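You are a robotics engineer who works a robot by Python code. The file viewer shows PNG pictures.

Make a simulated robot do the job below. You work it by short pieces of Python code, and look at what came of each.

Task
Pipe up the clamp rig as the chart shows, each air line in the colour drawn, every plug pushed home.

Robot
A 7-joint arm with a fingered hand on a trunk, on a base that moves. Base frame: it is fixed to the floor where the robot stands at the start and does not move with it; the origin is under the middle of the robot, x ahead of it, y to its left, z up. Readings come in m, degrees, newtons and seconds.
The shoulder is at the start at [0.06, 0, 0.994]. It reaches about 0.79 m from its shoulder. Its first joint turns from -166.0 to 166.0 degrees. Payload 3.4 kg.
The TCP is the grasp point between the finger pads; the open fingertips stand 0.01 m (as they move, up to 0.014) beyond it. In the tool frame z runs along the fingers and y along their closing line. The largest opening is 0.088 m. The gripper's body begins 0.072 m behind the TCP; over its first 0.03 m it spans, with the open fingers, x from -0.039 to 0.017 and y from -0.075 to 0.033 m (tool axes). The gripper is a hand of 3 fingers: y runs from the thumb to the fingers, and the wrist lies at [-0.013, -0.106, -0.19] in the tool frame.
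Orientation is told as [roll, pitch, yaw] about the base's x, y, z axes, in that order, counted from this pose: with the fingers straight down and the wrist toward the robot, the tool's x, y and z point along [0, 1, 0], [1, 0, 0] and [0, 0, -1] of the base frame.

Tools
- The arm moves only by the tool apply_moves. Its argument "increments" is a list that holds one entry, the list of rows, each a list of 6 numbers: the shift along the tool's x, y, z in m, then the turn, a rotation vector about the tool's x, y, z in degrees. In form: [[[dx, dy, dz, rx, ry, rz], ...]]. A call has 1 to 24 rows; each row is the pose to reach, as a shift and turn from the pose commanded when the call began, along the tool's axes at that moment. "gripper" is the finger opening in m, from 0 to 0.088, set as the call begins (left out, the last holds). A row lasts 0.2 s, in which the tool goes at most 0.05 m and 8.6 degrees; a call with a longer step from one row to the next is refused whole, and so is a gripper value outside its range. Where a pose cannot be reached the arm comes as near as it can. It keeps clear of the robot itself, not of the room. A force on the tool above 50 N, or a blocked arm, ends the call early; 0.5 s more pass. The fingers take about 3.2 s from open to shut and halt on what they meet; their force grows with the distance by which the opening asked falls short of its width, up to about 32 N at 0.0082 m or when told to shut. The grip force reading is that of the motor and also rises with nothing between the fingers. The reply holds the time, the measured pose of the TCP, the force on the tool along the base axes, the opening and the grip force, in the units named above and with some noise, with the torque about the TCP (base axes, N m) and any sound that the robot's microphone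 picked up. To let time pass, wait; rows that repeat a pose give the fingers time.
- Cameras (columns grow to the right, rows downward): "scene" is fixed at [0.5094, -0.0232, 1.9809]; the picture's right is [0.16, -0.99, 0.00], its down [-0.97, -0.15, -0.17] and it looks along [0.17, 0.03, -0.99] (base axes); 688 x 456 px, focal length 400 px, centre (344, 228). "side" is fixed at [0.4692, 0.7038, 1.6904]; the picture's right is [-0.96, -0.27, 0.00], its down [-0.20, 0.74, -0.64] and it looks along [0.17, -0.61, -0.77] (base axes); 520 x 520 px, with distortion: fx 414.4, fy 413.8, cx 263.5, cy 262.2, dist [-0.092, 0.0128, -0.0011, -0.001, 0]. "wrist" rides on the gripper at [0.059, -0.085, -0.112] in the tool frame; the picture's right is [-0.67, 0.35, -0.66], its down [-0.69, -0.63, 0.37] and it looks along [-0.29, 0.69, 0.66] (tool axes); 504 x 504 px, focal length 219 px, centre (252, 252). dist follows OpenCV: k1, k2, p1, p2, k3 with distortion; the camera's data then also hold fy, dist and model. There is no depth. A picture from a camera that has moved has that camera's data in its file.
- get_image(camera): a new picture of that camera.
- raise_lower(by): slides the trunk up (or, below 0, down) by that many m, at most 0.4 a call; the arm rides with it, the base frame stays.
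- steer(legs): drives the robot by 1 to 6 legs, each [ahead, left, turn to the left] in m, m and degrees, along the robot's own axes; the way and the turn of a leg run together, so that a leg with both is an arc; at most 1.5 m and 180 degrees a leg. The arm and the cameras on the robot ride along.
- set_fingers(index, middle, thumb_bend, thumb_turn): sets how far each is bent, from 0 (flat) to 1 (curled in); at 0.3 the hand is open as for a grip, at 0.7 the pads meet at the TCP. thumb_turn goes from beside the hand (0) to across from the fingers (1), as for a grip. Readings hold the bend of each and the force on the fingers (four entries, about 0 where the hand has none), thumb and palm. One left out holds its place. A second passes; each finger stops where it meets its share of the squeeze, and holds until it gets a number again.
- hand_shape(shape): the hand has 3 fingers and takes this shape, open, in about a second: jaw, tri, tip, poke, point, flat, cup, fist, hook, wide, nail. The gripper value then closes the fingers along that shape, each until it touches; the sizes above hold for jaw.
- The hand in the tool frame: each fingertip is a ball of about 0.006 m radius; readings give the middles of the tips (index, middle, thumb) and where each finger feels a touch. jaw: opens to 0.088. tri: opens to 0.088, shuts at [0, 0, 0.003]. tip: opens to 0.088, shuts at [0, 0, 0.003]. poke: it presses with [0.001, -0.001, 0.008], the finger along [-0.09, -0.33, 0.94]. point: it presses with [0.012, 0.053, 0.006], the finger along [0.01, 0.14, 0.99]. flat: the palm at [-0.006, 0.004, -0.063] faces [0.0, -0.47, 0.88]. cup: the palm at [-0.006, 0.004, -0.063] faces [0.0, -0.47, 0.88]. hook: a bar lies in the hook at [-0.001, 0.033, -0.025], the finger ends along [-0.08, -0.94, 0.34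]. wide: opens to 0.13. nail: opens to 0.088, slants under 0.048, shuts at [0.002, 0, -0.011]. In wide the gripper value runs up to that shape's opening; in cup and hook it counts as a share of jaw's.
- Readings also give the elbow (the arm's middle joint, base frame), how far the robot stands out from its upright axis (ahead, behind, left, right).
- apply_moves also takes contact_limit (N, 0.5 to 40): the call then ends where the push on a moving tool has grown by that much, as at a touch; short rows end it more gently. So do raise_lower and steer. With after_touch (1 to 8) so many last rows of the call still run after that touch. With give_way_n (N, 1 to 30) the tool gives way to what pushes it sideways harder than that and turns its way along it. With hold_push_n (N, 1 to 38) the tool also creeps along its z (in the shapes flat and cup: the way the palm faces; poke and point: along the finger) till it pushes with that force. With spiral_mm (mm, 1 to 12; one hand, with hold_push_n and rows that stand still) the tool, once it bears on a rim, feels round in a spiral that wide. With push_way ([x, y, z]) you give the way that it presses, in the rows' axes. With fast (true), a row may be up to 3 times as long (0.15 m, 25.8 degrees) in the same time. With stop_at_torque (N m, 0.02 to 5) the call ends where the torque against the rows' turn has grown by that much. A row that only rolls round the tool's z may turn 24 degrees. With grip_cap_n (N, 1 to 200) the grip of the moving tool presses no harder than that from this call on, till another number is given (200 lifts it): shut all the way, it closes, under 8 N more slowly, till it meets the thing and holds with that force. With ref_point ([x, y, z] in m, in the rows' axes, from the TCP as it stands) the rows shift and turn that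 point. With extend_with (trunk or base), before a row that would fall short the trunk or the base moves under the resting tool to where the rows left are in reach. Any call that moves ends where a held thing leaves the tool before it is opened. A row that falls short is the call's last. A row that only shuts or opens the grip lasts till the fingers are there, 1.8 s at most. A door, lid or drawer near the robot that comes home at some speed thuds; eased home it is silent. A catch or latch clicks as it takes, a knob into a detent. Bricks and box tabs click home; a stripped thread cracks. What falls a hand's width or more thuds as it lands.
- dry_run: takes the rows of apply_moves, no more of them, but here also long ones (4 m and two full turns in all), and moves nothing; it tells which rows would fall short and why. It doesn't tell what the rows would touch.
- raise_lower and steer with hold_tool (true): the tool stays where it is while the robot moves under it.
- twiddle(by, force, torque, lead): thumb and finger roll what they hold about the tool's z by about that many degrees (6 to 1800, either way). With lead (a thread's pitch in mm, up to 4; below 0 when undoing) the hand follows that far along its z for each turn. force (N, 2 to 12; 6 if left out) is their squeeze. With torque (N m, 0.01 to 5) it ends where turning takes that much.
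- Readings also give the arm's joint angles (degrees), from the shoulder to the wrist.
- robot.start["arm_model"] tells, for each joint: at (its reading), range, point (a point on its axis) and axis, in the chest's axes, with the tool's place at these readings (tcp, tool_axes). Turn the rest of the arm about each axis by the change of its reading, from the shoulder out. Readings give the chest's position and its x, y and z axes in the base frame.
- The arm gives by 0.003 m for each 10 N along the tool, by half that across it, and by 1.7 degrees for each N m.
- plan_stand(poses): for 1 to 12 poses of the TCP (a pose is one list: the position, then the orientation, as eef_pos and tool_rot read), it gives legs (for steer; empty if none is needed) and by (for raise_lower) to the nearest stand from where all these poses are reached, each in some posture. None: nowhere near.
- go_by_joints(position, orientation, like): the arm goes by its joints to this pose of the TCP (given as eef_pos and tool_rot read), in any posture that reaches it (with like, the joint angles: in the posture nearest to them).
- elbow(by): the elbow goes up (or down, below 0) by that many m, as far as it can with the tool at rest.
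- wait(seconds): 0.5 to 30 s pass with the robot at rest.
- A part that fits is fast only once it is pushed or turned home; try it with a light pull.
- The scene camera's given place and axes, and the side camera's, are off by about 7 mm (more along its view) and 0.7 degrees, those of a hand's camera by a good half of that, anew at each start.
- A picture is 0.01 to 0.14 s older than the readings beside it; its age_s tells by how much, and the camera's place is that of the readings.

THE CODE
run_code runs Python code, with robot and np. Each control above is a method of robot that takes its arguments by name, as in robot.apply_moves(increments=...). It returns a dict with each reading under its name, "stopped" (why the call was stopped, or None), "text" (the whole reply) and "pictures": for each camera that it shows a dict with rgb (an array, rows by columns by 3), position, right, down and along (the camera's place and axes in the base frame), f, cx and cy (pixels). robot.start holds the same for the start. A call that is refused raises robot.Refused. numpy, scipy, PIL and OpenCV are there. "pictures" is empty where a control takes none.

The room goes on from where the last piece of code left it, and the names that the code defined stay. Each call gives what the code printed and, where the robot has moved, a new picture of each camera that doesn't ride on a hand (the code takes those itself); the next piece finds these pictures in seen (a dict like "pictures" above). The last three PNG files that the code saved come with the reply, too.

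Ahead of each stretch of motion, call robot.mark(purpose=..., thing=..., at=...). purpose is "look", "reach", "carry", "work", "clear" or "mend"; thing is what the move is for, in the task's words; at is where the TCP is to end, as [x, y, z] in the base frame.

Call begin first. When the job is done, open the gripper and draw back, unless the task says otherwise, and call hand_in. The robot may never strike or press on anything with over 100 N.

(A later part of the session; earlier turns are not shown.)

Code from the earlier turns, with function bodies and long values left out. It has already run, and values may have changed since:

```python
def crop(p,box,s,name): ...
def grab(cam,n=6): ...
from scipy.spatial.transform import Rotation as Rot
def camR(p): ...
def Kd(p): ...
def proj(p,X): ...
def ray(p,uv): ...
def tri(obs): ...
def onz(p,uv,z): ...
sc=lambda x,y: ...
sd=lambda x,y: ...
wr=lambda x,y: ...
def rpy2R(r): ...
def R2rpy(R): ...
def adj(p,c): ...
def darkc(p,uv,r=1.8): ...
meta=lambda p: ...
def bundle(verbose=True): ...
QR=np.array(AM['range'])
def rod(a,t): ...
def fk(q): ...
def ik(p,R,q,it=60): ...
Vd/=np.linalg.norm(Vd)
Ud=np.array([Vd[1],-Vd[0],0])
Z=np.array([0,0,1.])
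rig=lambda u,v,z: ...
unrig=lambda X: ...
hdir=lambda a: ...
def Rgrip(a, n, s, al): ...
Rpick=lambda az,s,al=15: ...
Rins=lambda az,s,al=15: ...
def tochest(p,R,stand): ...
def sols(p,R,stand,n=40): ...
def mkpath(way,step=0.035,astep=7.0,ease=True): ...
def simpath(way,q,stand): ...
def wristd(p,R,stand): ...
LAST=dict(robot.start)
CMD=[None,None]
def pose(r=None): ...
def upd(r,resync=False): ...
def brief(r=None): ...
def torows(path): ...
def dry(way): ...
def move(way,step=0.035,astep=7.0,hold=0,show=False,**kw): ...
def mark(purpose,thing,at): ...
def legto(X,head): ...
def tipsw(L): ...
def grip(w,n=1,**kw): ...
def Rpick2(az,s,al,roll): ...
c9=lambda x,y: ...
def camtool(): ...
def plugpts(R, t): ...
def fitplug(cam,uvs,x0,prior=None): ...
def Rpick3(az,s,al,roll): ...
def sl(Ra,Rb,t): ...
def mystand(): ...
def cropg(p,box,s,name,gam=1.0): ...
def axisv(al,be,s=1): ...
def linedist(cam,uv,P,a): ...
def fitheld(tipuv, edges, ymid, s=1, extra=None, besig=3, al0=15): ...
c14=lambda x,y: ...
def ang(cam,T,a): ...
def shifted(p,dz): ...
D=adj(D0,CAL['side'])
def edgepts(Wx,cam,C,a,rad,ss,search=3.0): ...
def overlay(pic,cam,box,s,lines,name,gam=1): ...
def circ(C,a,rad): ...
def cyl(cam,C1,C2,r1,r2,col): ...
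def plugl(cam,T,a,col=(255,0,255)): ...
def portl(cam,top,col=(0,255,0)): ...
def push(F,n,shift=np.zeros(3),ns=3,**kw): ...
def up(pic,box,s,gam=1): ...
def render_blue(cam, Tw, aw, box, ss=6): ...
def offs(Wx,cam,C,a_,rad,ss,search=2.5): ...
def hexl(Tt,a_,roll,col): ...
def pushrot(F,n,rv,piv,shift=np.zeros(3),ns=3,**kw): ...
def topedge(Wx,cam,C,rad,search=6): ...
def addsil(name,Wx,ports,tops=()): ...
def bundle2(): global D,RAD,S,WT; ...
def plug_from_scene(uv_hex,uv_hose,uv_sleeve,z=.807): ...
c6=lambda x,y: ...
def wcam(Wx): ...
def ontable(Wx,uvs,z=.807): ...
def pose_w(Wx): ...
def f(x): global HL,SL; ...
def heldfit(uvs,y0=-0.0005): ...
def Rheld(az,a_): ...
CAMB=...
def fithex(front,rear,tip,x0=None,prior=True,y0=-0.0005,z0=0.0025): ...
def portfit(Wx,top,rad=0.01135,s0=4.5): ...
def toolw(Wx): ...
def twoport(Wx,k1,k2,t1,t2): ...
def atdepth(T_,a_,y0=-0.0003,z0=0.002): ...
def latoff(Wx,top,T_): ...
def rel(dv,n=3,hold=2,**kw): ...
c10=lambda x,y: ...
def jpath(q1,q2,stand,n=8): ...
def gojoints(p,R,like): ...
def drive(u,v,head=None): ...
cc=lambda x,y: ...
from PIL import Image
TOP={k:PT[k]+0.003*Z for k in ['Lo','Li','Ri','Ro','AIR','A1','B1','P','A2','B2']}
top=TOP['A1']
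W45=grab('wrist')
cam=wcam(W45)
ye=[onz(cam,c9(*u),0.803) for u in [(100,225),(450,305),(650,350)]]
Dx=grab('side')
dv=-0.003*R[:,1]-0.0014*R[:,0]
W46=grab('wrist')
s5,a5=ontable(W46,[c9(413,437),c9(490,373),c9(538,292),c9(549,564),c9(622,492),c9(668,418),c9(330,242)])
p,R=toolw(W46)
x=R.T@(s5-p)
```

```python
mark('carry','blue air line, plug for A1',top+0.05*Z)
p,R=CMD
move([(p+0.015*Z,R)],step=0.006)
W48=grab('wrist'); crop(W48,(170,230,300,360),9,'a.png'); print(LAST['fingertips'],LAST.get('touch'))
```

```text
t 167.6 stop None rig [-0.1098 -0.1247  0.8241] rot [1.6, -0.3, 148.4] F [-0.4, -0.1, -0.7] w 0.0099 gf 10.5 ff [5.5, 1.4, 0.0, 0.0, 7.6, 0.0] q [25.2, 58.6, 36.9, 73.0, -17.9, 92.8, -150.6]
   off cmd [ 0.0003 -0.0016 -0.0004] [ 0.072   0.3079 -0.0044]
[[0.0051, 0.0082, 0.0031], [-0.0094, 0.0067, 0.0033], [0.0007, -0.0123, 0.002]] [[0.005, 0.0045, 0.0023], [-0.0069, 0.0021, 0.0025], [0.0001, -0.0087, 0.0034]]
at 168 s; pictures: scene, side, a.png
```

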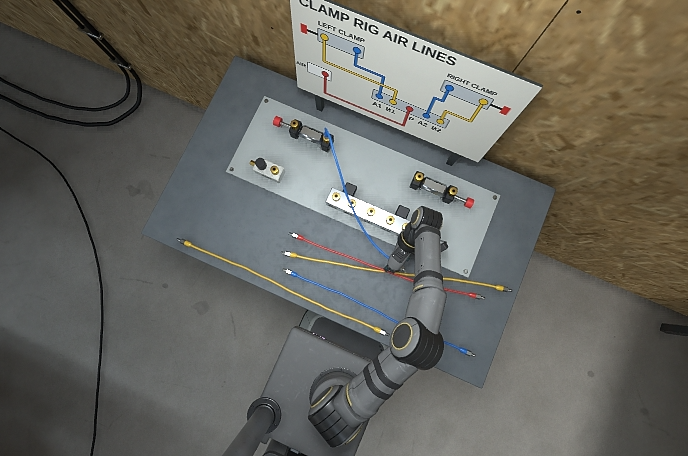

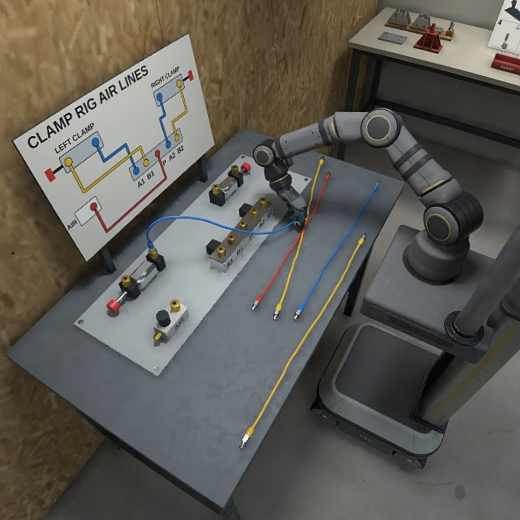

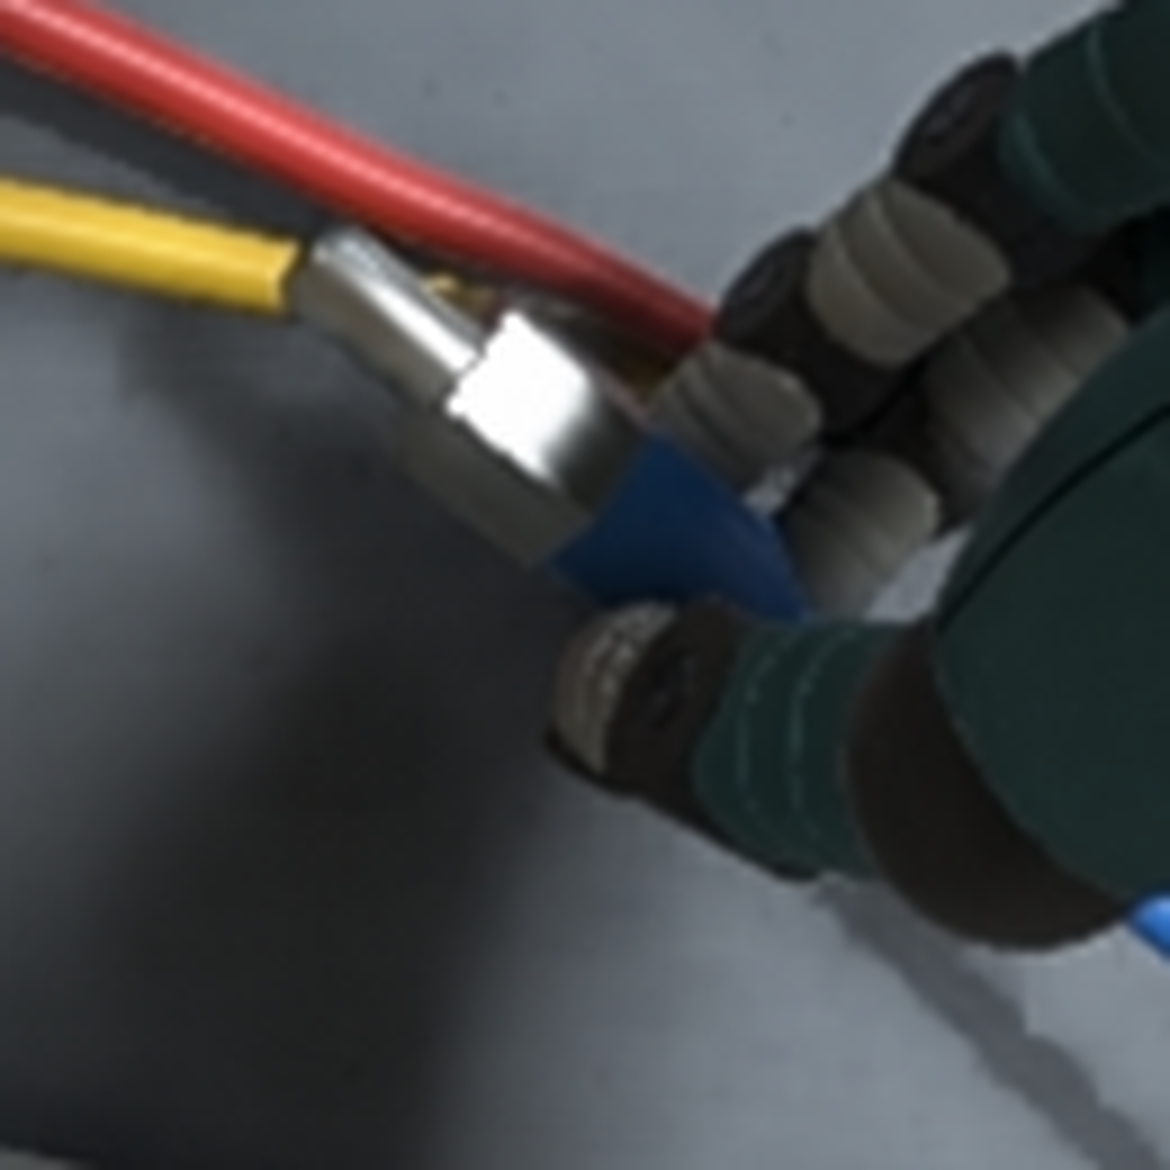

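```python
fr={0:c9(392,452),60:c9(448,405),120:c9(510,312)}; re={0:c9(535,572),60:c9(595,522),120:c9(652,432)}
T,a=fithex(fr,re,c9(318,258),prior=False); T=atdepth(T,a,-0.0015,0.0025); print(T)
st=mystand(); q0=np.array(LAST['joint angles'])
p,R=CMD
for azi in (-15,-25):
    Ri_=Rheld(azi,a); Gi=top+0.012*Z-Ri_@T
    print(azi,unrig(Gi-0.026*Z+CAMB@Ri_.T).min(0),unrig(Gi-0.026*Z+CAMB@Ri_.T).max(0))
    so=sols(Gi,Ri_,st)
    for m,q,e in so[:8]: print(round(m),q.round(),e.round(3))
print(QR)
```

```text
tip [0.0368 0.0022 0.0081] at x=0 [0.     0.0006 0.0016] al 9.9 be 2.5 rms 0.93
[0.0369 0.0019 0.0076]
-15 [-0.1779  0.031   0.8395] [-0.1397  0.0705  0.8738]
45 [-93.  -9.  -2. 102. -16. -42.  70.] [ 0.286 -0.129 -0.038]
45 [-91. -37.   9. 102. -21. -40.  43.] [ 0.25  -0.108 -0.147]
45 [-93. -10.  -2. 102. -17. -42.  69.] [ 0.285 -0.129 -0.043]
45 [-98.  14. -13. 102. -12. -42.  94.] [ 0.294 -0.106  0.061]
45 [-111.   36.  -29.  102.   -8.  -40.  118.] [ 0.276 -0.047  0.143]
36 [-93. -48.  15. 102. -23. -39.  31.] [ 0.227 -0.084 -0.185]
27 [-96. -57.  20. 102. -24. -38.  23.] [ 0.208 -0.061 -0.209]
25 [-96. -59.  22. 102. -24. -38.  21.] [ 0.204 -0.056 -0.213]
-25 [-0.1848  0.0592  0.8395] [-0.1495  0.0972  0.8738]
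49 [-100.  -22.    4.   98.  -22.  -55.   62.] [ 0.289 -0.094 -0.09 ]
49 [-100.  -18.    2.   98.  -20.  -56.   65.] [ 0.294 -0.096 -0.072]
49 [-106.   13.  -13.   98.   -5.  -55.   94.] [ 0.306 -0.073  0.059]
49 [-102.   -2.   -5.   98.  -12.  -56.   80.] [ 0.307 -0.093 -0.005]
49 [-100.  -16.    1.   98.  -19.  -56.   67.] [ 0.296 -0.097 -0.065]
47 [-100.  -37.   11.   98.  -28.  -53.   48.] [ 0.264 -0.078 -0.146]
46 [-100.  -38.   12.   98.  -29.  -53.   47.] [ 0.262 -0.077 -0.15 ]
44 [-101.  -40.   13.   98.  -30.  -52.   45.] [ 0.257 -0.072 -0.158]
[[-164.  164.]
 [ -84.  118.]
 [-147.  147.]
 [   2.  147.]
 [-164.  164.]
 [-115.  115.]
 [-172.  172.]]
at 168 s; pictures: none, as the robot has not moved
```

```python
a=axisv(4,0); T=np.array([0.0375,-0.001,0.005])
azi=-20; Ri_=Rheld(azi,a); Gi=top+0.012*Z-Ri_@T
def qof(p,R,q,st=None):
    q,e=ik(*tochest(p,R,st or mystand()),np.array(q,float)); return q,e
P1=rig(-0.12,-0.10,0.93); q1,e=qof(P1,R,q0); print(q1.round(),e)
P2=Gi+0.04*Z-0.01*Ud
for seed in ([0,45,0,120,-20,-80,-80],[10,60,45,119,-2,-72,-125],[-10,45,30,119,-10,-72,-110]):
    q2,e=qof(P2,Ri_,seed); print(q2.round(),e); jpath(q1,q2,st,7)
def jway(q1,q2,n=10,st=None):
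    c,h=st or mystand(); Rc=rod(Z,np.radians(h)); out=[]
    for t in np.linspace(0,1,n):
        p_,R_,ps,ax=fk(q1+(q2-q1)*t); out.append((c+Rc@p_,Rc@R_))
    return out
for p_,R_ in jway(q1,q2,7): 
    h=-R_[:,0]; print(unrig(p_).round(3),'hose dir az',np.degrees(np.arctan2(h@Vd,h@Ud)).round(),'el',np.degrees(np.arcsin(h[2])).round())
```

```text
[ -75.  -12.   28.  103.  -81.  115. -172.] 0.2092450352312862
[-164.   63.  -99.  103.  -32.  -31. -172.] 0.0925364236211463
0.0 tcp [-0.213 -0.01   0.921] wrist [-0.177 -0.07   1.127] elbow [-0.329 -0.312  1.   ]
0.17 tcp [-0.281  0.096  0.847] wrist [-0.201  0.041  1.042] elbow [-0.282 -0.26   1.045]
0.33 tcp [-0.332  0.131  0.768] wrist [-0.238  0.085  0.958] elbow [-0.259 -0.199  1.089]
0.5 tcp [-0.317  0.124  0.701] wrist [-0.253  0.075  0.904] elbow [-0.26  -0.137  1.133]
0.67 tcp [-0.221  0.104  0.689] wrist [-0.236  0.046  0.898] elbow [-0.285 -0.086  1.177]
0.83 tcp [-0.086  0.095  0.775] wrist [-0.205  0.019  0.941] elbow [-0.328 -0.054  1.219]
1.0 tcp [0.009 0.086 0.966] wrist [-0.182 -0.004  1.018] elbow [-0.381 -0.047  1.255]
[ -29.  118.   43.  109.  -12.  -27. -172.] 0.050899102553706395
0.0 tcp [-0.213 -0.01   0.921] wrist [-0.177 -0.07   1.127] elbow [-0.329 -0.312  1.   ]
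0.17 tcp [-0.189  0.021  0.988] wrist [-0.205 -0.071  1.185] elbow [-0.359 -0.328  1.1  ]
0.33 tcp [-0.17   0.065  1.038] wrist [-0.233 -0.044  1.216] elbow [-0.403 -0.305  1.189]
0.5 tcp [-0.145  0.109  1.059] wrist [-0.251 -0.004  1.212] elbow [-0.445 -0.245  1.256]
0.67 tcp [-0.107  0.138  1.051] wrist [-0.252  0.034  1.175] elbow [-0.47  -0.158  1.291]
0.83 tcp [-0.062  0.137  1.02 ] wrist [-0.241  0.052  1.11 ] elbow [-0.471 -0.063  1.288]
1.0 tcp [-0.023  0.098  0.979] wrist [-0.227  0.038  1.028] elbow [-0.448  0.022  1.248]
[-164.   63.  -99.  103.  -32.  -31. -172.] 0.09253642362114625
0.0 tcp [-0.213 -0.01   0.921] wrist [-0.177 -0.07   1.127] elbow [-0.329 -0.312  1.   ]
0.17 tcp [-0.281  0.096  0.847] wrist [-0.201  0.041  1.042] elbow [-0.282 -0.26   1.045]
0.33 tcp [-0.332  0.131  0.768] wrist [-0.238  0.085  0.958] elbow [-0.259 -0.199  1.089]
0.5 tcp [-0.317  0.124  0.701] wrist [-0.253  0.075  0.904] elbow [-0.26  -0.137  1.133]
0.67 tcp [-0.221  0.104  0.689] wrist [-0.236  0.046  0.898] elbow [-0.285 -0.086  1.177]
0.83 tcp [-0.086  0.095  0.775] wrist [-0.205  0.019  0.941] elbow [-0.328 -0.054  1.219]
1.0 tcp [0.009 0.086 0.966] wrist [-0.182 -0.004  1.018] elbow [-0.381 -0.047  1.255]
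[-0.213 -0.01   0.921] hose dir az 38.0 el 6.0
[-0.281  0.096  0.847] hose dir az 46.0 el -1.0
[-0.332  0.131  0.768] hose dir az 43.0 el -7.0
[-0.317  0.124  0.701] hose dir az 32.0 el -4.0
[-0.221  0.104  0.689] hose dir az 21.0 el 13.0
[-0.086  0.095  0.775] hose dir az 10.0 el 42.0
[0.009 0.086 0.966] hose dir az -28.0 el 73.0
at 168 s; pictures: none, as the robot has not moved
```

```python
import types
used=set()
for n,f_ in list(globals().items()):
    if isinstance(f_,types.FunctionType) and f_.__globals__ is globals():
        def names(co):
            s=set(co.co_names)
            for k in co.co_consts:
                if isinstance(k,types.CodeType): s|=names(k)
            return s
        used|={k for k in names(f_.__code__) if k in globals() and not callable(globals()[k]) and not isinstance(globals()[k],types.ModuleType)}
print(sorted(used)); print(robot.start['arm_model'])
```

```text
['AP', 'AX', 'CAL', 'CALW_F', 'CMD', 'CP', 'D', 'D0', 'DZ', 'FIX', 'HEAD', 'HL', 'HR', 'KNOWN', 'L1', 'L2', 'L3', 'LAST', 'O', 'OBS', 'PICS', 'PO', 'POFF', 'PORTS', 'PT', 'QR', 'R', 'R0', 'RAD', 'RT0', 'S', 'S0', 'SIL', 'SL', 'STD', 'T', 'T0', 'Ud', 'VIEWS', 'Vd', 'W0', 'W1', 'W2', 'W3', 'WT', 'WT0', 'Z', 'p', 'q0', 'rng', 'robot', 'x']
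{'at': [-24.67, -29.35, -59.29, 91.42, -3.29, 73.54, -37.97], 'range': [[-164.0, 164.0], [-84.0, 118.0], [-147.0, 147.0], [2.0, 147.0], [-164.0, 164.0], [-115.0, 115.0], [-172.0, 172.0]], 'point': [[0.0607, -0.0001, -0.1532], [0.0609, -0.0001, 0.0003], [0.0261, -0.0161, 0.0684], [-0.0288, -0.0738, 0.2359], [0.0336, -0.14, 0.2886], [0.1972, -0.2646, 0.3368], [0.2393, -0.2646, 0.2808]], 'axis': [[-0.0009, 0.0001, -1.0], [-0.4173, 0.9087, 0.0004], [-0.4447, -0.2046, 0.872], [0.4682, 0.7768, 0.4211], [0.7743, -0.5903, 0.228], [0.4919, 0.7881, 0.37], [0.6012, 0.0, -0.7991]], 'slides': [False, False, False, False, False, False, False], 'tcp': [0.3029, -0.2519, 0.1469], 'tool_axes': [[0.0002, 1.0, 0.0002], [1.0, -0.0002, -0.0008], [-0.0008, 0.0002, -1.0]]}
at 168 s; pictures: none, as the robot has not moved
```

```python
q0=np.array(robot.start['arm_model']['at'])
qnow=lambda:np.array(LAST['joint angles'],float)
p,R=CMD
print(jway(qnow(),qnow(),2)[0][0],p)
P1=rig(-0.12,-0.10,0.93); q1,e=qof(P1,R,qnow()); print(q1.round(),e)
for seed in ([0,45,0,120,-20,-80,-80],[10,60,45,119,-2,-72,-125]):
    q2,e=qof(P2,Ri_,seed); print(q2.round(),e); jpath(q1,q2,st,7)
def hosedir(way):
    for p_,R_ in way: 
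        h=-R_[:,0]; print(unrig(p_).round(3),'hose az',np.degrees(np.arctan2(h@Vd,h@Ud)).round(),'el',np.degrees(np.arcsin(h[2])).round(),'camz',unrig(p_+CAMB@R_.T)[:,2].min().round(3))
hosedir(jway(q1,q2,7))
way=[(rig(-0.11,-0.08,0.90),sl(R,Ri_,0.25)),(rig(-0.085,0.04,0.97),sl(R,Ri_,0.7)),(Gi+0.035*Z-0.01*Ud,Ri_),(Gi,Ri_)]
q,mm,ee,qs=simpath([tuple(CMD)]+way,qnow(),st); print(qs.round(),mm,ee); print(dry(way))
```

```text
[ 0.6101 -0.1592  0.8247] [ 0.6099 -0.1578  0.8245]
[  26.   46.   42.   75.  -12.  102. -146.] 2.2234668501720693e-05
[ -21.   30.   16.  122.   20.  -63. -105.] 5.804121253178386e-06
0.0 tcp [-0.12 -0.1   0.93] wrist [-0.014 -0.114  1.119] elbow [-0.308 -0.187  1.195]
0.17 tcp [-0.08  -0.02   0.881] wrist [-0.035 -0.053  1.091] elbow [-0.307 -0.16   1.203]
0.33 tcp [-0.046  0.049  0.854] wrist [-0.066 -0.004  1.064] elbow [-0.31  -0.134  1.211]
0.5 tcp [-0.02  0.1   0.85] wrist [-0.104  0.033  1.04 ] elbow [-0.317 -0.109  1.219]
0.67 tcp [-0.003  0.127  0.868] wrist [-0.145  0.059  1.018] elbow [-0.327 -0.087  1.226]
0.83 tcp [-0.001  0.13   0.906] wrist [-0.188  0.074  1.   ] elbow [-0.341 -0.067  1.234]
1.0 tcp [-0.018  0.114  0.96 ] wrist [-0.231  0.079  0.986] elbow [-0.356 -0.051  1.241]
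[  14.   47.   55.  122.   13.  -69. -129.] 6.325191992506887e-06
0.0 tcp [-0.12 -0.1   0.93] wrist [-0.014 -0.114  1.119] elbow [-0.308 -0.187  1.195]
0.17 tcp [-0.073 -0.017  0.882] wrist [-0.033 -0.069  1.089] elbow [-0.305 -0.18   1.196]
0.33 tcp [-0.033  0.059  0.864] wrist [-0.061 -0.028  1.062] elbow [-0.303 -0.172  1.196]
0.5 tcp [-0.004  0.115  0.871] wrist [-0.096  0.009  1.038] elbow [-0.302 -0.164  1.196]
0.67 tcp [0.01  0.143 0.894] wrist [-0.137  0.04   1.017] elbow [-0.3   -0.156  1.197]
0.83 tcp [0.007 0.141 0.925] wrist [-0.182  0.063  1.   ] elbow [-0.299 -0.149  1.197]
1.0 tcp [-0.018  0.114  0.96 ] wrist [-0.231  0.079  0.986] elbow [-0.299 -0.141  1.197]
[-0.12 -0.1   0.93] hose az 73.0 el -1.0 camz 1.034
[-0.073 -0.017  0.882] hose az 67.0 el 12.0 camz 0.989
[-0.033  0.059  0.864] hose az 61.0 el 28.0 camz 0.949
[-0.004  0.115  0.871] hose az 54.0 el 43.0 camz 0.921
[0.01  0.143 0.894] hose az 44.0 el 59.0 camz 0.903
[0.007 0.141 0.925] hose az 30.0 el 73.0 camz 0.894
[-0.018  0.114  0.96 ] hose az -20.0 el 86.0 camz 0.887
[[  30.   51.   40.   82.  -14.   85. -149.]
 [  36.   45.   44.   89.   -9.   79. -148.]
 [  41.   39.   47.   96.   -4.   71. -148.]
 [  46.   33.   51.  102.    2.   64. -149.]
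 [  52.   27.   56.  109.    9.   56. -150.]
 [  58.   22.   62.  115.   17.   48. -153.]
 [  66.   17.   70.  121.   28.   41. -158.]
 [  75.   13.   82.  126.   40.   33. -164.]
 [  83.   15.   94.  130.   50.   22. -170.]
 [  79.   26.   97.  134.   51.    4. -172.]
 [  70.   42.   95.  137.   45.  -17. -172.]
 [  60.   54.   91.  137.   34.  -35. -168.]
 [  49.   60.   85.  135.   23.  -49. -163.]
 [  39.   65.   80.  130.   14.  -61. -158.]
 [  31.   70.   74.  124.    6.  -70. -155.]
 [  25.   76.   67.  118.   -3.  -73. -151.]] 0.0 0.000125294092714135
{'stopped': None, 'text': 'every row is in reach\nfingertips at the last pose, as now bent (base frame): [[0.777, 0.051, 0.915], [0.776, 0.049, 0.929], [0.764, 0.034, 0.92]]', 'every row is in reach': '', 'fingertips at the last pose, as now bent (base frame)': [[0.777, 0.051, 0.915], [0.776, 0.049, 0.929], [0.764, 0.034, 0.92]], 'pictures': {}}
at 168 s; pictures: scene, side
```

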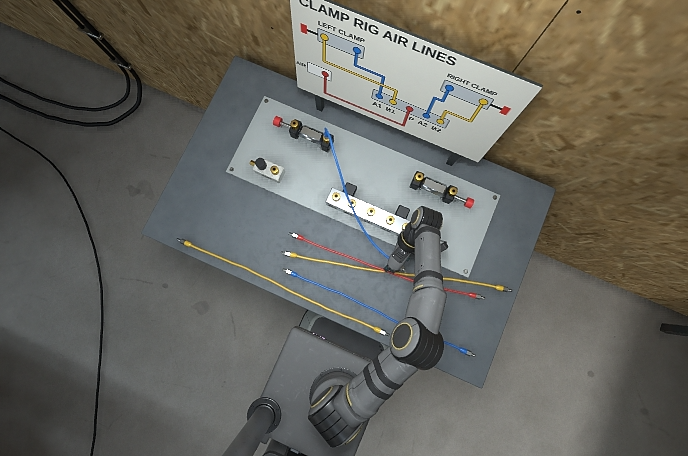

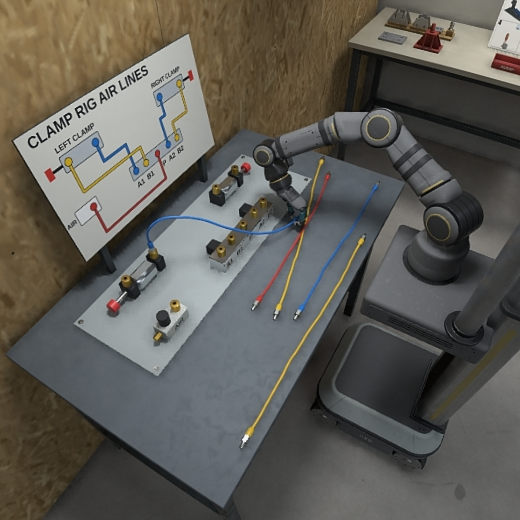

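```python
def arch(qa,qb,h,n=9,side=np.zeros(3),st=None,pw=1.0):
    c,hd=st or mystand(); Rc=rod(Z,np.radians(hd)); out=[]
    for t in np.linspace(0,1,n):
        q=qa+(qb-qa)*t; tgt=fk(q)[0]+np.sin(np.pi*t**pw)*(Rc.T@(h*Z+side))
        for i in range(6):
            p_,R_,ps,ax=fk(q); J=np.cross(ax,p_-ps).T[:,:4]; q=q.copy(); q[:4]+=np.degrees(np.linalg.pinv(J)@(tgt-p_))
        p_,R_,ps,ax=fk(q); out.append((c+Rc@p_,Rc@R_))
    return out
q2,e=qof(P2,Ri_,[0,45,40,120,0,-70,-120]); print(q2.round())
way=arch(qnow(),q2,0.15,9,side=-0.05*Ud,pw=0.8)[1:-1]+[(P2,Ri_),(Gi,Ri_)]
hosedir(way)
q,mm,ee,qs=simpath([tuple(CMD)]+way,qnow(),st); print(qs.round(),mm,ee); print(dry(way)['text'])
```

```text
[   5.   39.   44.  122.   16.  -67. -120.]
[-0.103 -0.061  0.887] hose az 75.0 el 3.0 camz 1.013
[-0.086 -0.     0.927] hose az 76.0 el 11.0 camz 1.048
[-0.067  0.053  0.955] hose az 77.0 el 23.0 camz 1.05
[-0.047  0.095  0.972] hose az 77.0 el 37.0 camz 1.029
[-0.03   0.121  0.978] hose az 73.0 el 52.0 camz 0.996
[-0.017  0.133  0.976] hose az 65.0 el 66.0 camz 0.958
[-0.013  0.13   0.968] hose az 48.0 el 78.0 camz 0.921
[-0.018  0.114  0.96 ] hose az -20.0 el 86.0 camz 0.887
[-0.008  0.114  0.92 ] hose az -20.0 el 86.0 camz 0.847
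[[  27.   49.   40.   83.  -17.   84. -148.]
 [  28.   41.   44.   90.  -16.   77. -147.]
 [  29.   35.   47.   96.  -15.   70. -145.]
 [  30.   29.   50.  101.  -13.   62. -143.]
 [  30.   25.   52.  105.  -12.   53. -141.]
 [  31.   21.   54.  108.  -10.   45. -139.]
 [  30.   18.   56.  111.   -9.   35. -137.]
 [  30.   17.   56.  113.   -8.   26. -134.]
 [  27.   17.   56.  115.   -7.   17. -131.]
 [  24.   17.   53.  117.   -7.    7. -127.]
 [  19.   18.   48.  118.   -5.   -3. -124.]
 [  13.   19.   44.  119.   -2.  -12. -122.]
 [   9.   22.   41.  120.    3.  -22. -122.]
 [   7.   25.   40.  121.    7.  -32. -121.]
 [   5.   28.   40.  121.   10.  -42. -120.]
 [   3.   32.   39.  122.   13.  -53. -119.]
 [   2.   35.   39.  123.   16.  -63. -117.]
 [  -1.   46.   36.  118.   12.  -70. -117.]] 23.617725937212413 0.00018590251803216135
every row is in reach
fingertips at the last pose, as now bent (base frame): [[0.777, 0.051, 0.915], [0.776, 0.049, 0.929], [0.764, 0.034, 0.92]]
at 168 s; pictures: scene, side
```

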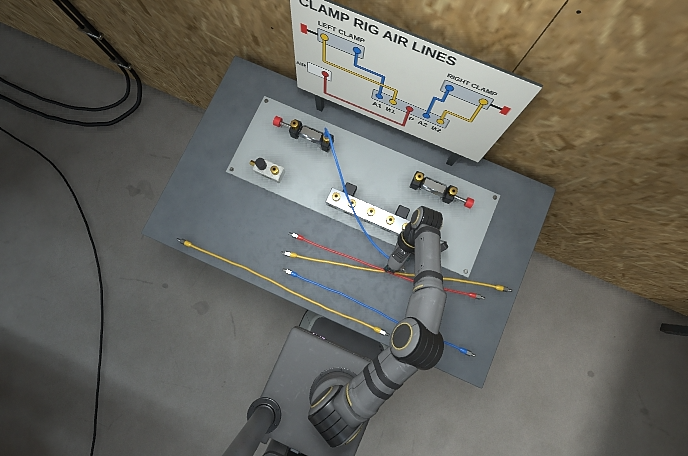

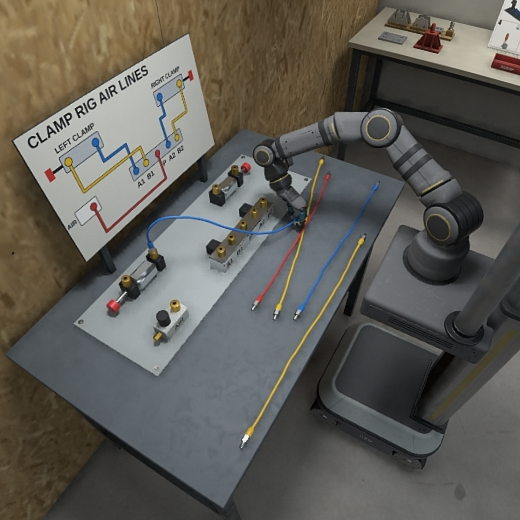

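```python
def Rhose(azh,el,tw=0):
    h=np.cos(np.radians(el))*hdir(azh)+np.sin(np.radians(el))*Z; y=hdir(azh+90); R_=np.stack([-h,y,np.cross(-h,y)],1); return rod(h,np.radians(tw))@R_
print(Rot.from_matrix(Rhose(73,-1.5).T@CMD[1]).magnitude())
way=[(rig(-0.115,-0.09,0.89),Rhose(50,5)),(rig(-0.11,-0.01,0.945),Rhose(20,20)),(rig(-0.08,0.07,0.975),Rhose(0,45)),(rig(-0.04,0.11,0.975),Rhose(-15,72)),(P2,Ri_),(Gi,Ri_)]
q,mm,ee,qs=simpath([tuple(CMD)]+way,qnow(),st); print(qs.round(),mm,ee); print(dry(way)['text'])
```

```text
0.0013949729591431425
[[  29.   54.   39.   77.  -12.   91. -146.]
 [  32.   50.   41.   80.   -7.   88. -141.]
 [  35.   46.   42.   84.   -1.   84. -137.]
 [  38.   41.   45.   90.    4.   78. -134.]
 [  42.   36.   48.   96.   10.   71. -132.]
 [  45.   31.   50.  101.   17.   64. -130.]
 [  48.   26.   54.  107.   24.   57. -129.]
 [  52.   21.   59.  113.   32.   48. -131.]
 [  56.   16.   65.  118.   41.   39. -136.]
 [  59.   13.   72.  122.   52.   29. -142.]
 [  63.   16.   81.  125.   63.   16. -152.]
 [  61.   37.   90.  128.   65.  -11. -165.]
 [  54.   52.   92.  130.   49.  -31. -161.]
 [  47.   57.   89.  130.   36.  -43. -155.]
 [  40.   59.   84.  129.   26.  -54. -151.]
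 [  34.   61.   79.  127.   18.  -62. -149.]
 [  28.   63.   71.  124.    9.  -70. -147.]
 [  22.   69.   63.  118.    0.  -73. -144.]] 6.924290747897828 0.00016108548826918
every row is in reach
fingertips at the last pose, as now bent (base frame): [[0.777, 0.051, 0.915], [0.776, 0.049, 0.929], [0.764, 0.034, 0.92]]
at 168 s; pictures: scene, side
```

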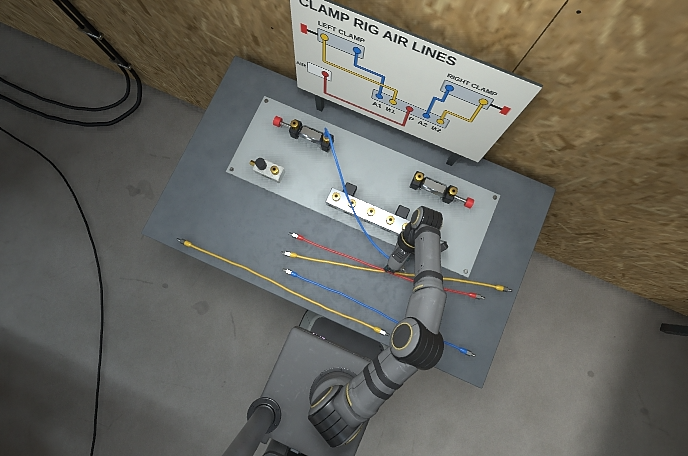

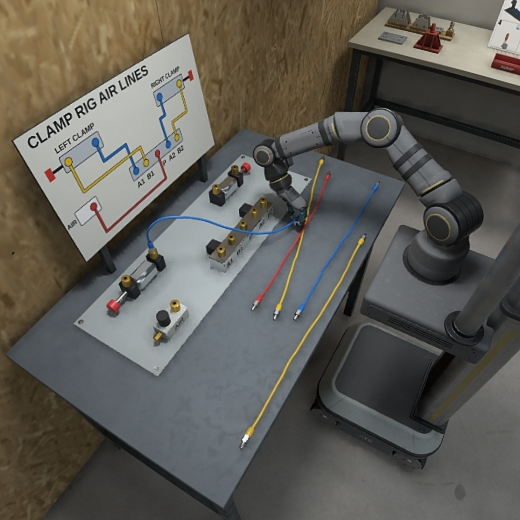

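```python
def arch(qa,qb,h,n=9,side=np.zeros(3),st=None,pw=1.0,d7=0):
    c,hd=st or mystand(); Rc=rod(Z,np.radians(hd)); out=[]
    for t in np.linspace(0,1,n):
        q=qa+(qb-qa)*t; tgt=fk(q)[0]+np.sin(np.pi*t**pw)*(Rc.T@(h*Z+side)); q[6]+=d7*np.sin(np.pi*t)
        for i in range(6):
            p_,R_,ps,ax=fk(q); J=np.cross(ax,p_-ps).T[:,:4]; q=q.copy(); q[:4]+=np.degrees(np.linalg.pinv(J)@(tgt-p_))
        p_,R_,ps,ax=fk(q); out.append((c+Rc@p_,Rc@R_))
    return out
way=arch(qnow(),q2,0.15,9,side=-0.05*Ud,pw=0.8,d7=45)[1:-1]+[(P2,Ri_),(Gi,Ri_)]
hosedir(way)
q,mm,ee,qs=simpath([tuple(CMD)]+way,qnow(),st); print(qs.round(),mm,ee); print(dry(way)['text'])
```

```text
[-0.103 -0.061  0.887] hose az 59.0 el -1.0 camz 1.017
[-0.086 -0.     0.927] hose az 44.0 el 12.0 camz 1.046
[-0.067  0.053  0.955] hose az 30.0 el 29.0 camz 1.04
[-0.047  0.095  0.972] hose az 16.0 el 43.0 camz 1.018
[-0.03   0.121  0.978] hose az 1.0 el 54.0 camz 0.989
[-0.017  0.133  0.976] hose az -13.0 el 63.0 camz 0.956
[-0.013  0.13   0.968] hose az -24.0 el 74.0 camz 0.919
[-0.018  0.114  0.96 ] hose az -20.0 el 86.0 camz 0.887
[-0.008  0.114  0.92 ] hose az -20.0 el 86.0 camz 0.847
[[  26.   51.   39.   81.  -16.   85. -144.]
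 [  26.   44.   41.   87.  -14.   79. -137.]
 [  25.   38.   42.   92.  -13.   73. -131.]
 [  25.   33.   43.   95.  -10.   67. -125.]
 [  25.   29.   44.   98.   -8.   60. -120.]
 [  23.   25.   45.  101.   -7.   54. -114.]
 [  23.   22.   46.  103.   -5.   47. -110.]
 [  23.   19.   46.  106.   -3.   40. -105.]
 [  21.   17.   46.  108.   -1.   32. -100.]
 [  22.   16.   47.  110.    1.   24.  -98.]
 [  21.   16.   48.  112.    4.   16.  -96.]
 [  20.   17.   49.  114.    6.    6.  -94.]
 [  20.   19.   50.  116.    7.   -4.  -94.]
 [  17.   22.   49.  118.    8.  -17.  -95.]
 [  13.   25.   46.  120.    8.  -29.  -97.]
 [   8.   28.   42.  121.   11.  -42. -102.]
 [   3.   31.   39.  122.   14.  -53. -108.]
 [  -1.   34.   37.  123.   17.  -63. -114.]
 [  -4.   44.   33.  118.   13.  -70. -115.]] 24.389073644986496 0.00011122141566900983
every row is in reach
fingertips at the last pose, as now bent (base frame): [[0.777, 0.051, 0.915], [0.776, 0.049, 0.929], [0.764, 0.034, 0.92]]
at 168 s; pictures: scene, side
```

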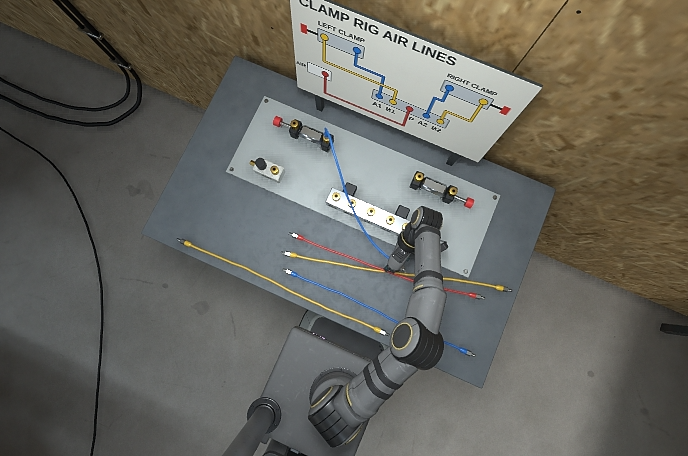

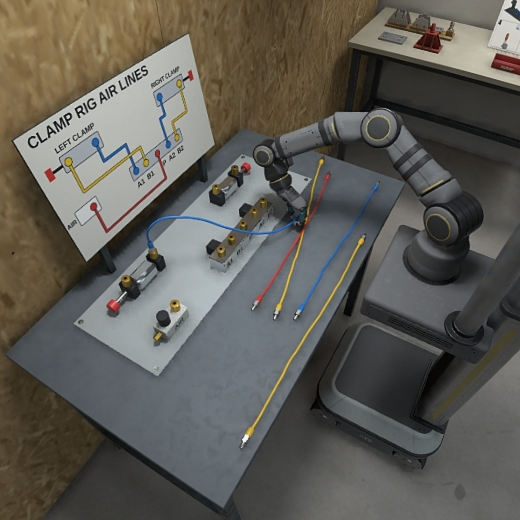

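```python
mark('carry','blue air line, plug for A1',Gi)
move(way,step=0.03,astep=6,grip_cap_n=18)
W49=grab('wrist'); cropg(W49,(170,230,300,360),9,'a.png',0.8); Image.fromarray(W49['rgb']).resize((1008,1008)).save('b.png'); print(LAST['fingertips'],LAST.get('touch'))
```

```text
t 174.0 stop None rig [-0.0083  0.1136  0.9191] rot [-85.8, -0.1, 55.3] F [1.3, -0.4, -0.3] w 0.0069 gf 18.0 ff [13.3, 4.7, 0.0, 0.0, 16.6, 0.0] q [-3.0, 44.4, 33.6, 118.4, 12.6, -69.5, -114.5]
   off cmd [-0.0004 -0.0002 -0.0006] [ 0.196   0.1075 -0.0246]
[[0.0012, 0.0078, 0.0026], [-0.0092, 0.0041, 0.0018], [0.0023, -0.0127, 0.0018]] [[0.0007, 0.0049, 0.0019], [-0.0055, 0.002, 0.0009], [0.0008, -0.009, 0.0028]]
at 174 s; pictures: scene, side, a.png, b.png
```

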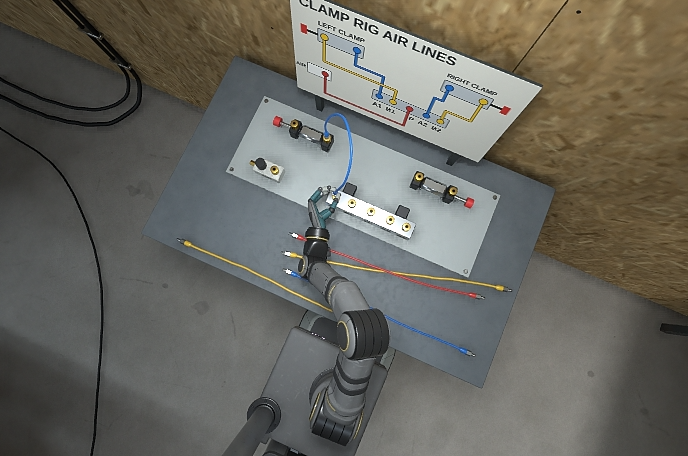

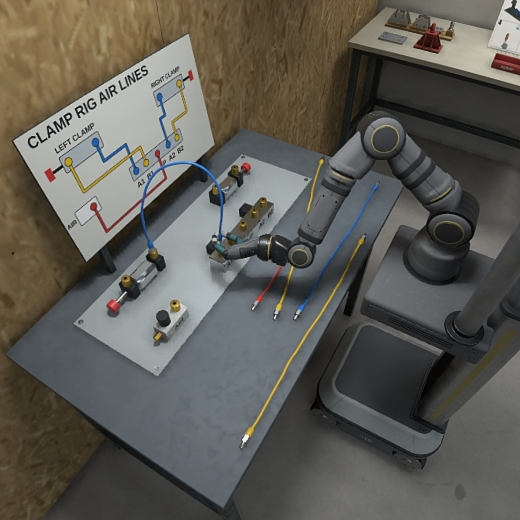

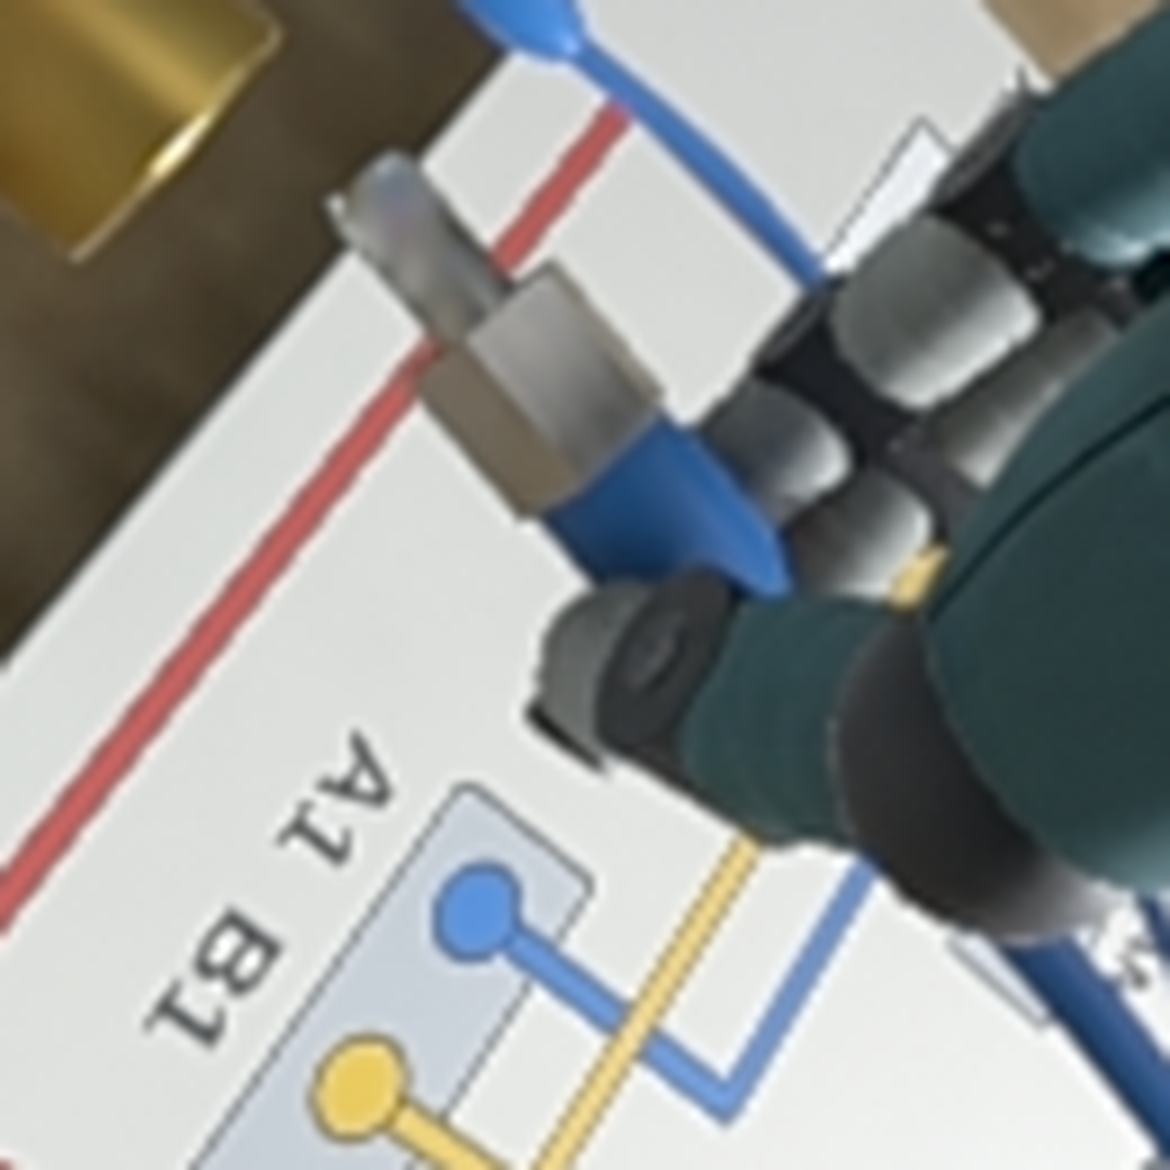

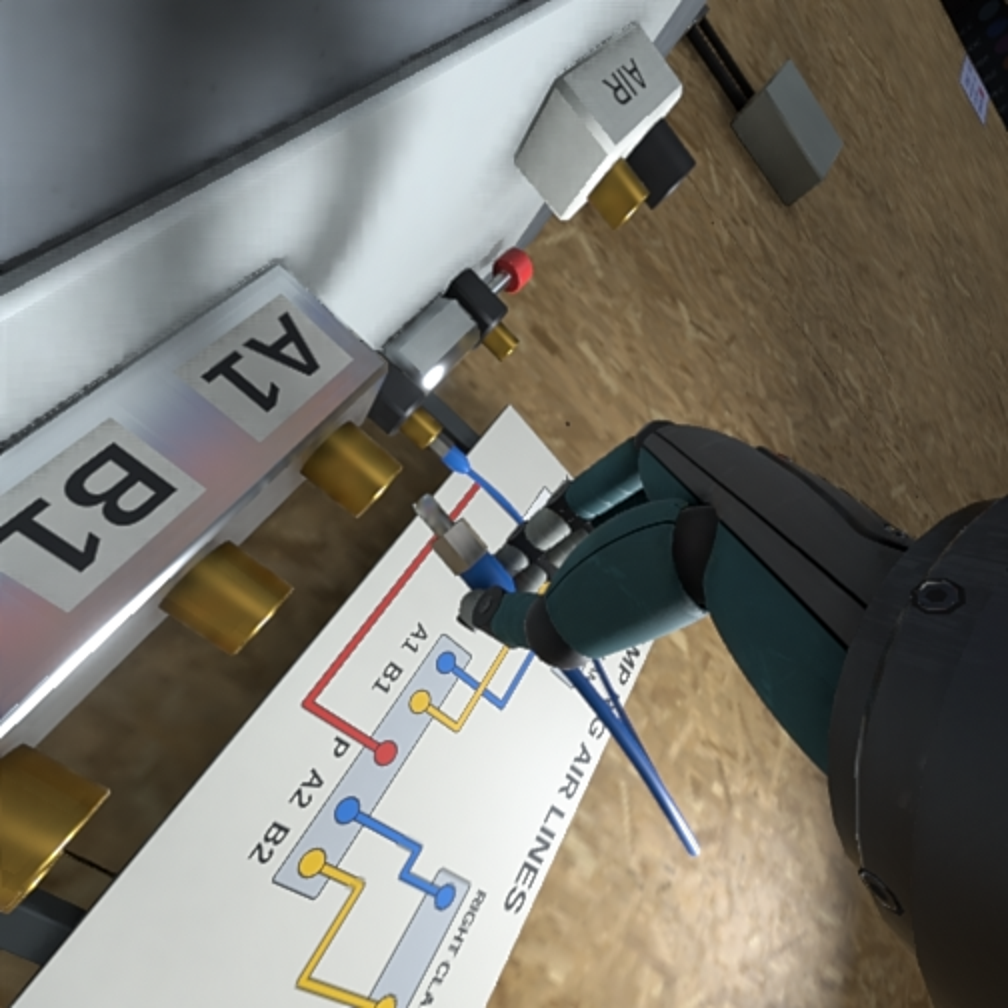

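```python
fr={0:c9(412,392),60:c9(465,343),120:c9(553,258)}; re={0:c9(522,521),60:c9(585,486),120:c9(668,398)}
T,a=fithex(fr,re,c9(365,183),prior=False); print(T); T=atdepth(T,a,-0.002,0.002); print(T)
latoff(W49,top,T); t2=twoport(W49,'A1','B1',TOP['A1'],TOP['B1']); t3=twoport(W49,'A1','AIR',TOP['A1'],TOP['AIR']); print(unrig(top))
Sx=grab('scene'); Dx=grab('side')
p,R=toolw(W49)
overlay(Dx,D,(195,220,255,280),16,plugl(D,p+R@T,R@a)+portl(D,top),'a.png')
crop(Dx,(195,220,255,280),16,'b.png')
```

```text
tip [0.038  0.0084 0.005 ] at x=0 [0.     0.0007 0.0007] al 6.5 be 11.4 rms 2.03
[0.038  0.0084 0.005 ]
[0.0381 0.008  0.0045]
tip [-0.0036  0.1203  0.882 ] left of port by 6.83 mm range tip 0.1530 port(by width) 0.1494 [0.37 0.34]
A1 by pair [-0.0062  0.1125] by width [-0.0052  0.1127  0.87  ] B1 [-0.0037  0.0624  0.87  ] dia 0.022548515151233704 0.022281882852770118 [0.37 0.34 0.19 0.33]
A1 by pair [-0.0075  0.1121] by width [-0.0052  0.1127  0.87  ] AIR [-0.0063  0.3099  0.87  ] dia 0.022349803827701447 0.022600652476711166 [0.37 0.34 0.05 0.03]
[-0.0061  0.1121  0.87  ]
at 174 s; pictures: a.png, b.png
```

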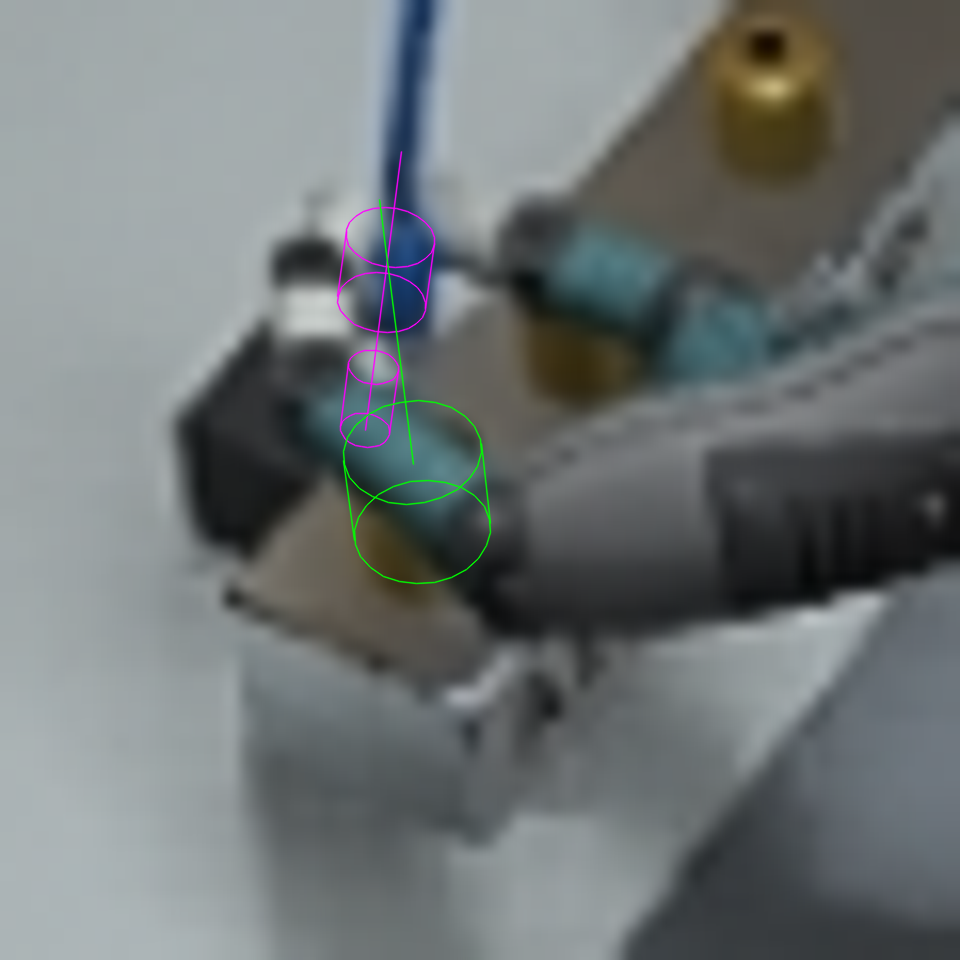

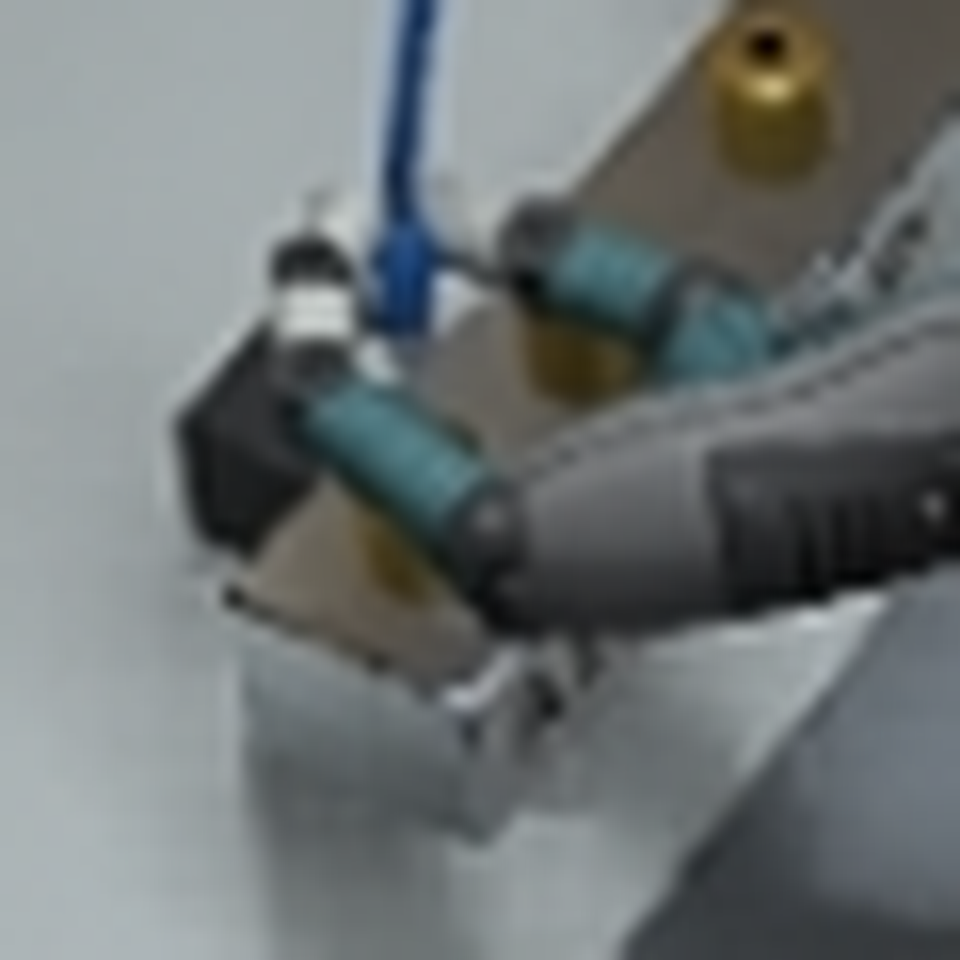

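```python
top=rig(-0.0065,0.1124,0.870)
T,a=fithex(fr,re,c9(368,175),prior=False); T=atdepth(T,a,-0.002,0.002); print(T)
Ri_=Rheld(azi,a); Gi=top+0.003*Z-Ri_@T
CMD[0]=pose_w(W49)
mark('carry','blue air line, plug for A1',Gi)
move([(Gi,Ri_)],step=0.006,astep=3)
W50=grab('wrist'); cropg(W50,(170,230,300,360),9,'a.png',0.8); print(LAST['fingertips'],LAST.get('touch'))
latoff(W50,top,T); t2=twoport(W50,'A1','B1',TOP['A1'],TOP['B1']); t3=twoport(W50,'A1','AIR',TOP['A1'],TOP['AIR'])
Dx=grab('side');crop(Dx,(195,220,255,280),16,'b.png')
```

```text
tip [0.0384 0.0079 0.0038] at x=0 [ 0.      0.0001 -0.0001] al 5.8 be 11.4 rms 2.0
[0.0383 0.0082 0.0041]
t 175.7 stop None rig [-0.007   0.1128  0.9132] rot [-84.3, 11.3, 56.3] F [-0.7, -0.1, 0.2] w 0.0068 gf 18.3 ff [13.2, 4.7, 0.0, 0.1, 16.6, 0.0] q [-4.6, 40.6, 32.3, 118.0, 19.3, -59.2, -123.9]
   off cmd [-0.      0.0007  0.0008] [ 0.0662 -0.1331 -0.1581]
[[0.0012, 0.0078, 0.0026], [-0.0092, 0.0041, 0.0018], [0.0023, -0.0127, 0.0018]] [[0.0012, 0.0041, 0.0023], [-0.0055, 0.002, 0.0007], [0.0023, -0.0085, 0.0031]]
tip [-0.007   0.1138  0.8743] left of port by 0.40 mm range tip 0.1534 port(by width) 0.1554 [0.07 0.55]
A1 by pair [-0.0061  0.1137] by width [-0.0051  0.1141  0.87  ] B1 [-0.0035  0.0639  0.87  ] dia 0.022544240830704363 0.02229367602032593 [0.05 0.55 0.37 0.32]
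A1 by pair [-0.0085  0.1129] by width [-0.0051  0.1141  0.87  ] AIR [-0.0082  0.3093  0.87  ] dia 0.022163724766419972 0.02273178901957448 [0.05 0.55 0.08 0.05]
at 176 s; pictures: scene, side, a.png, b.png
```

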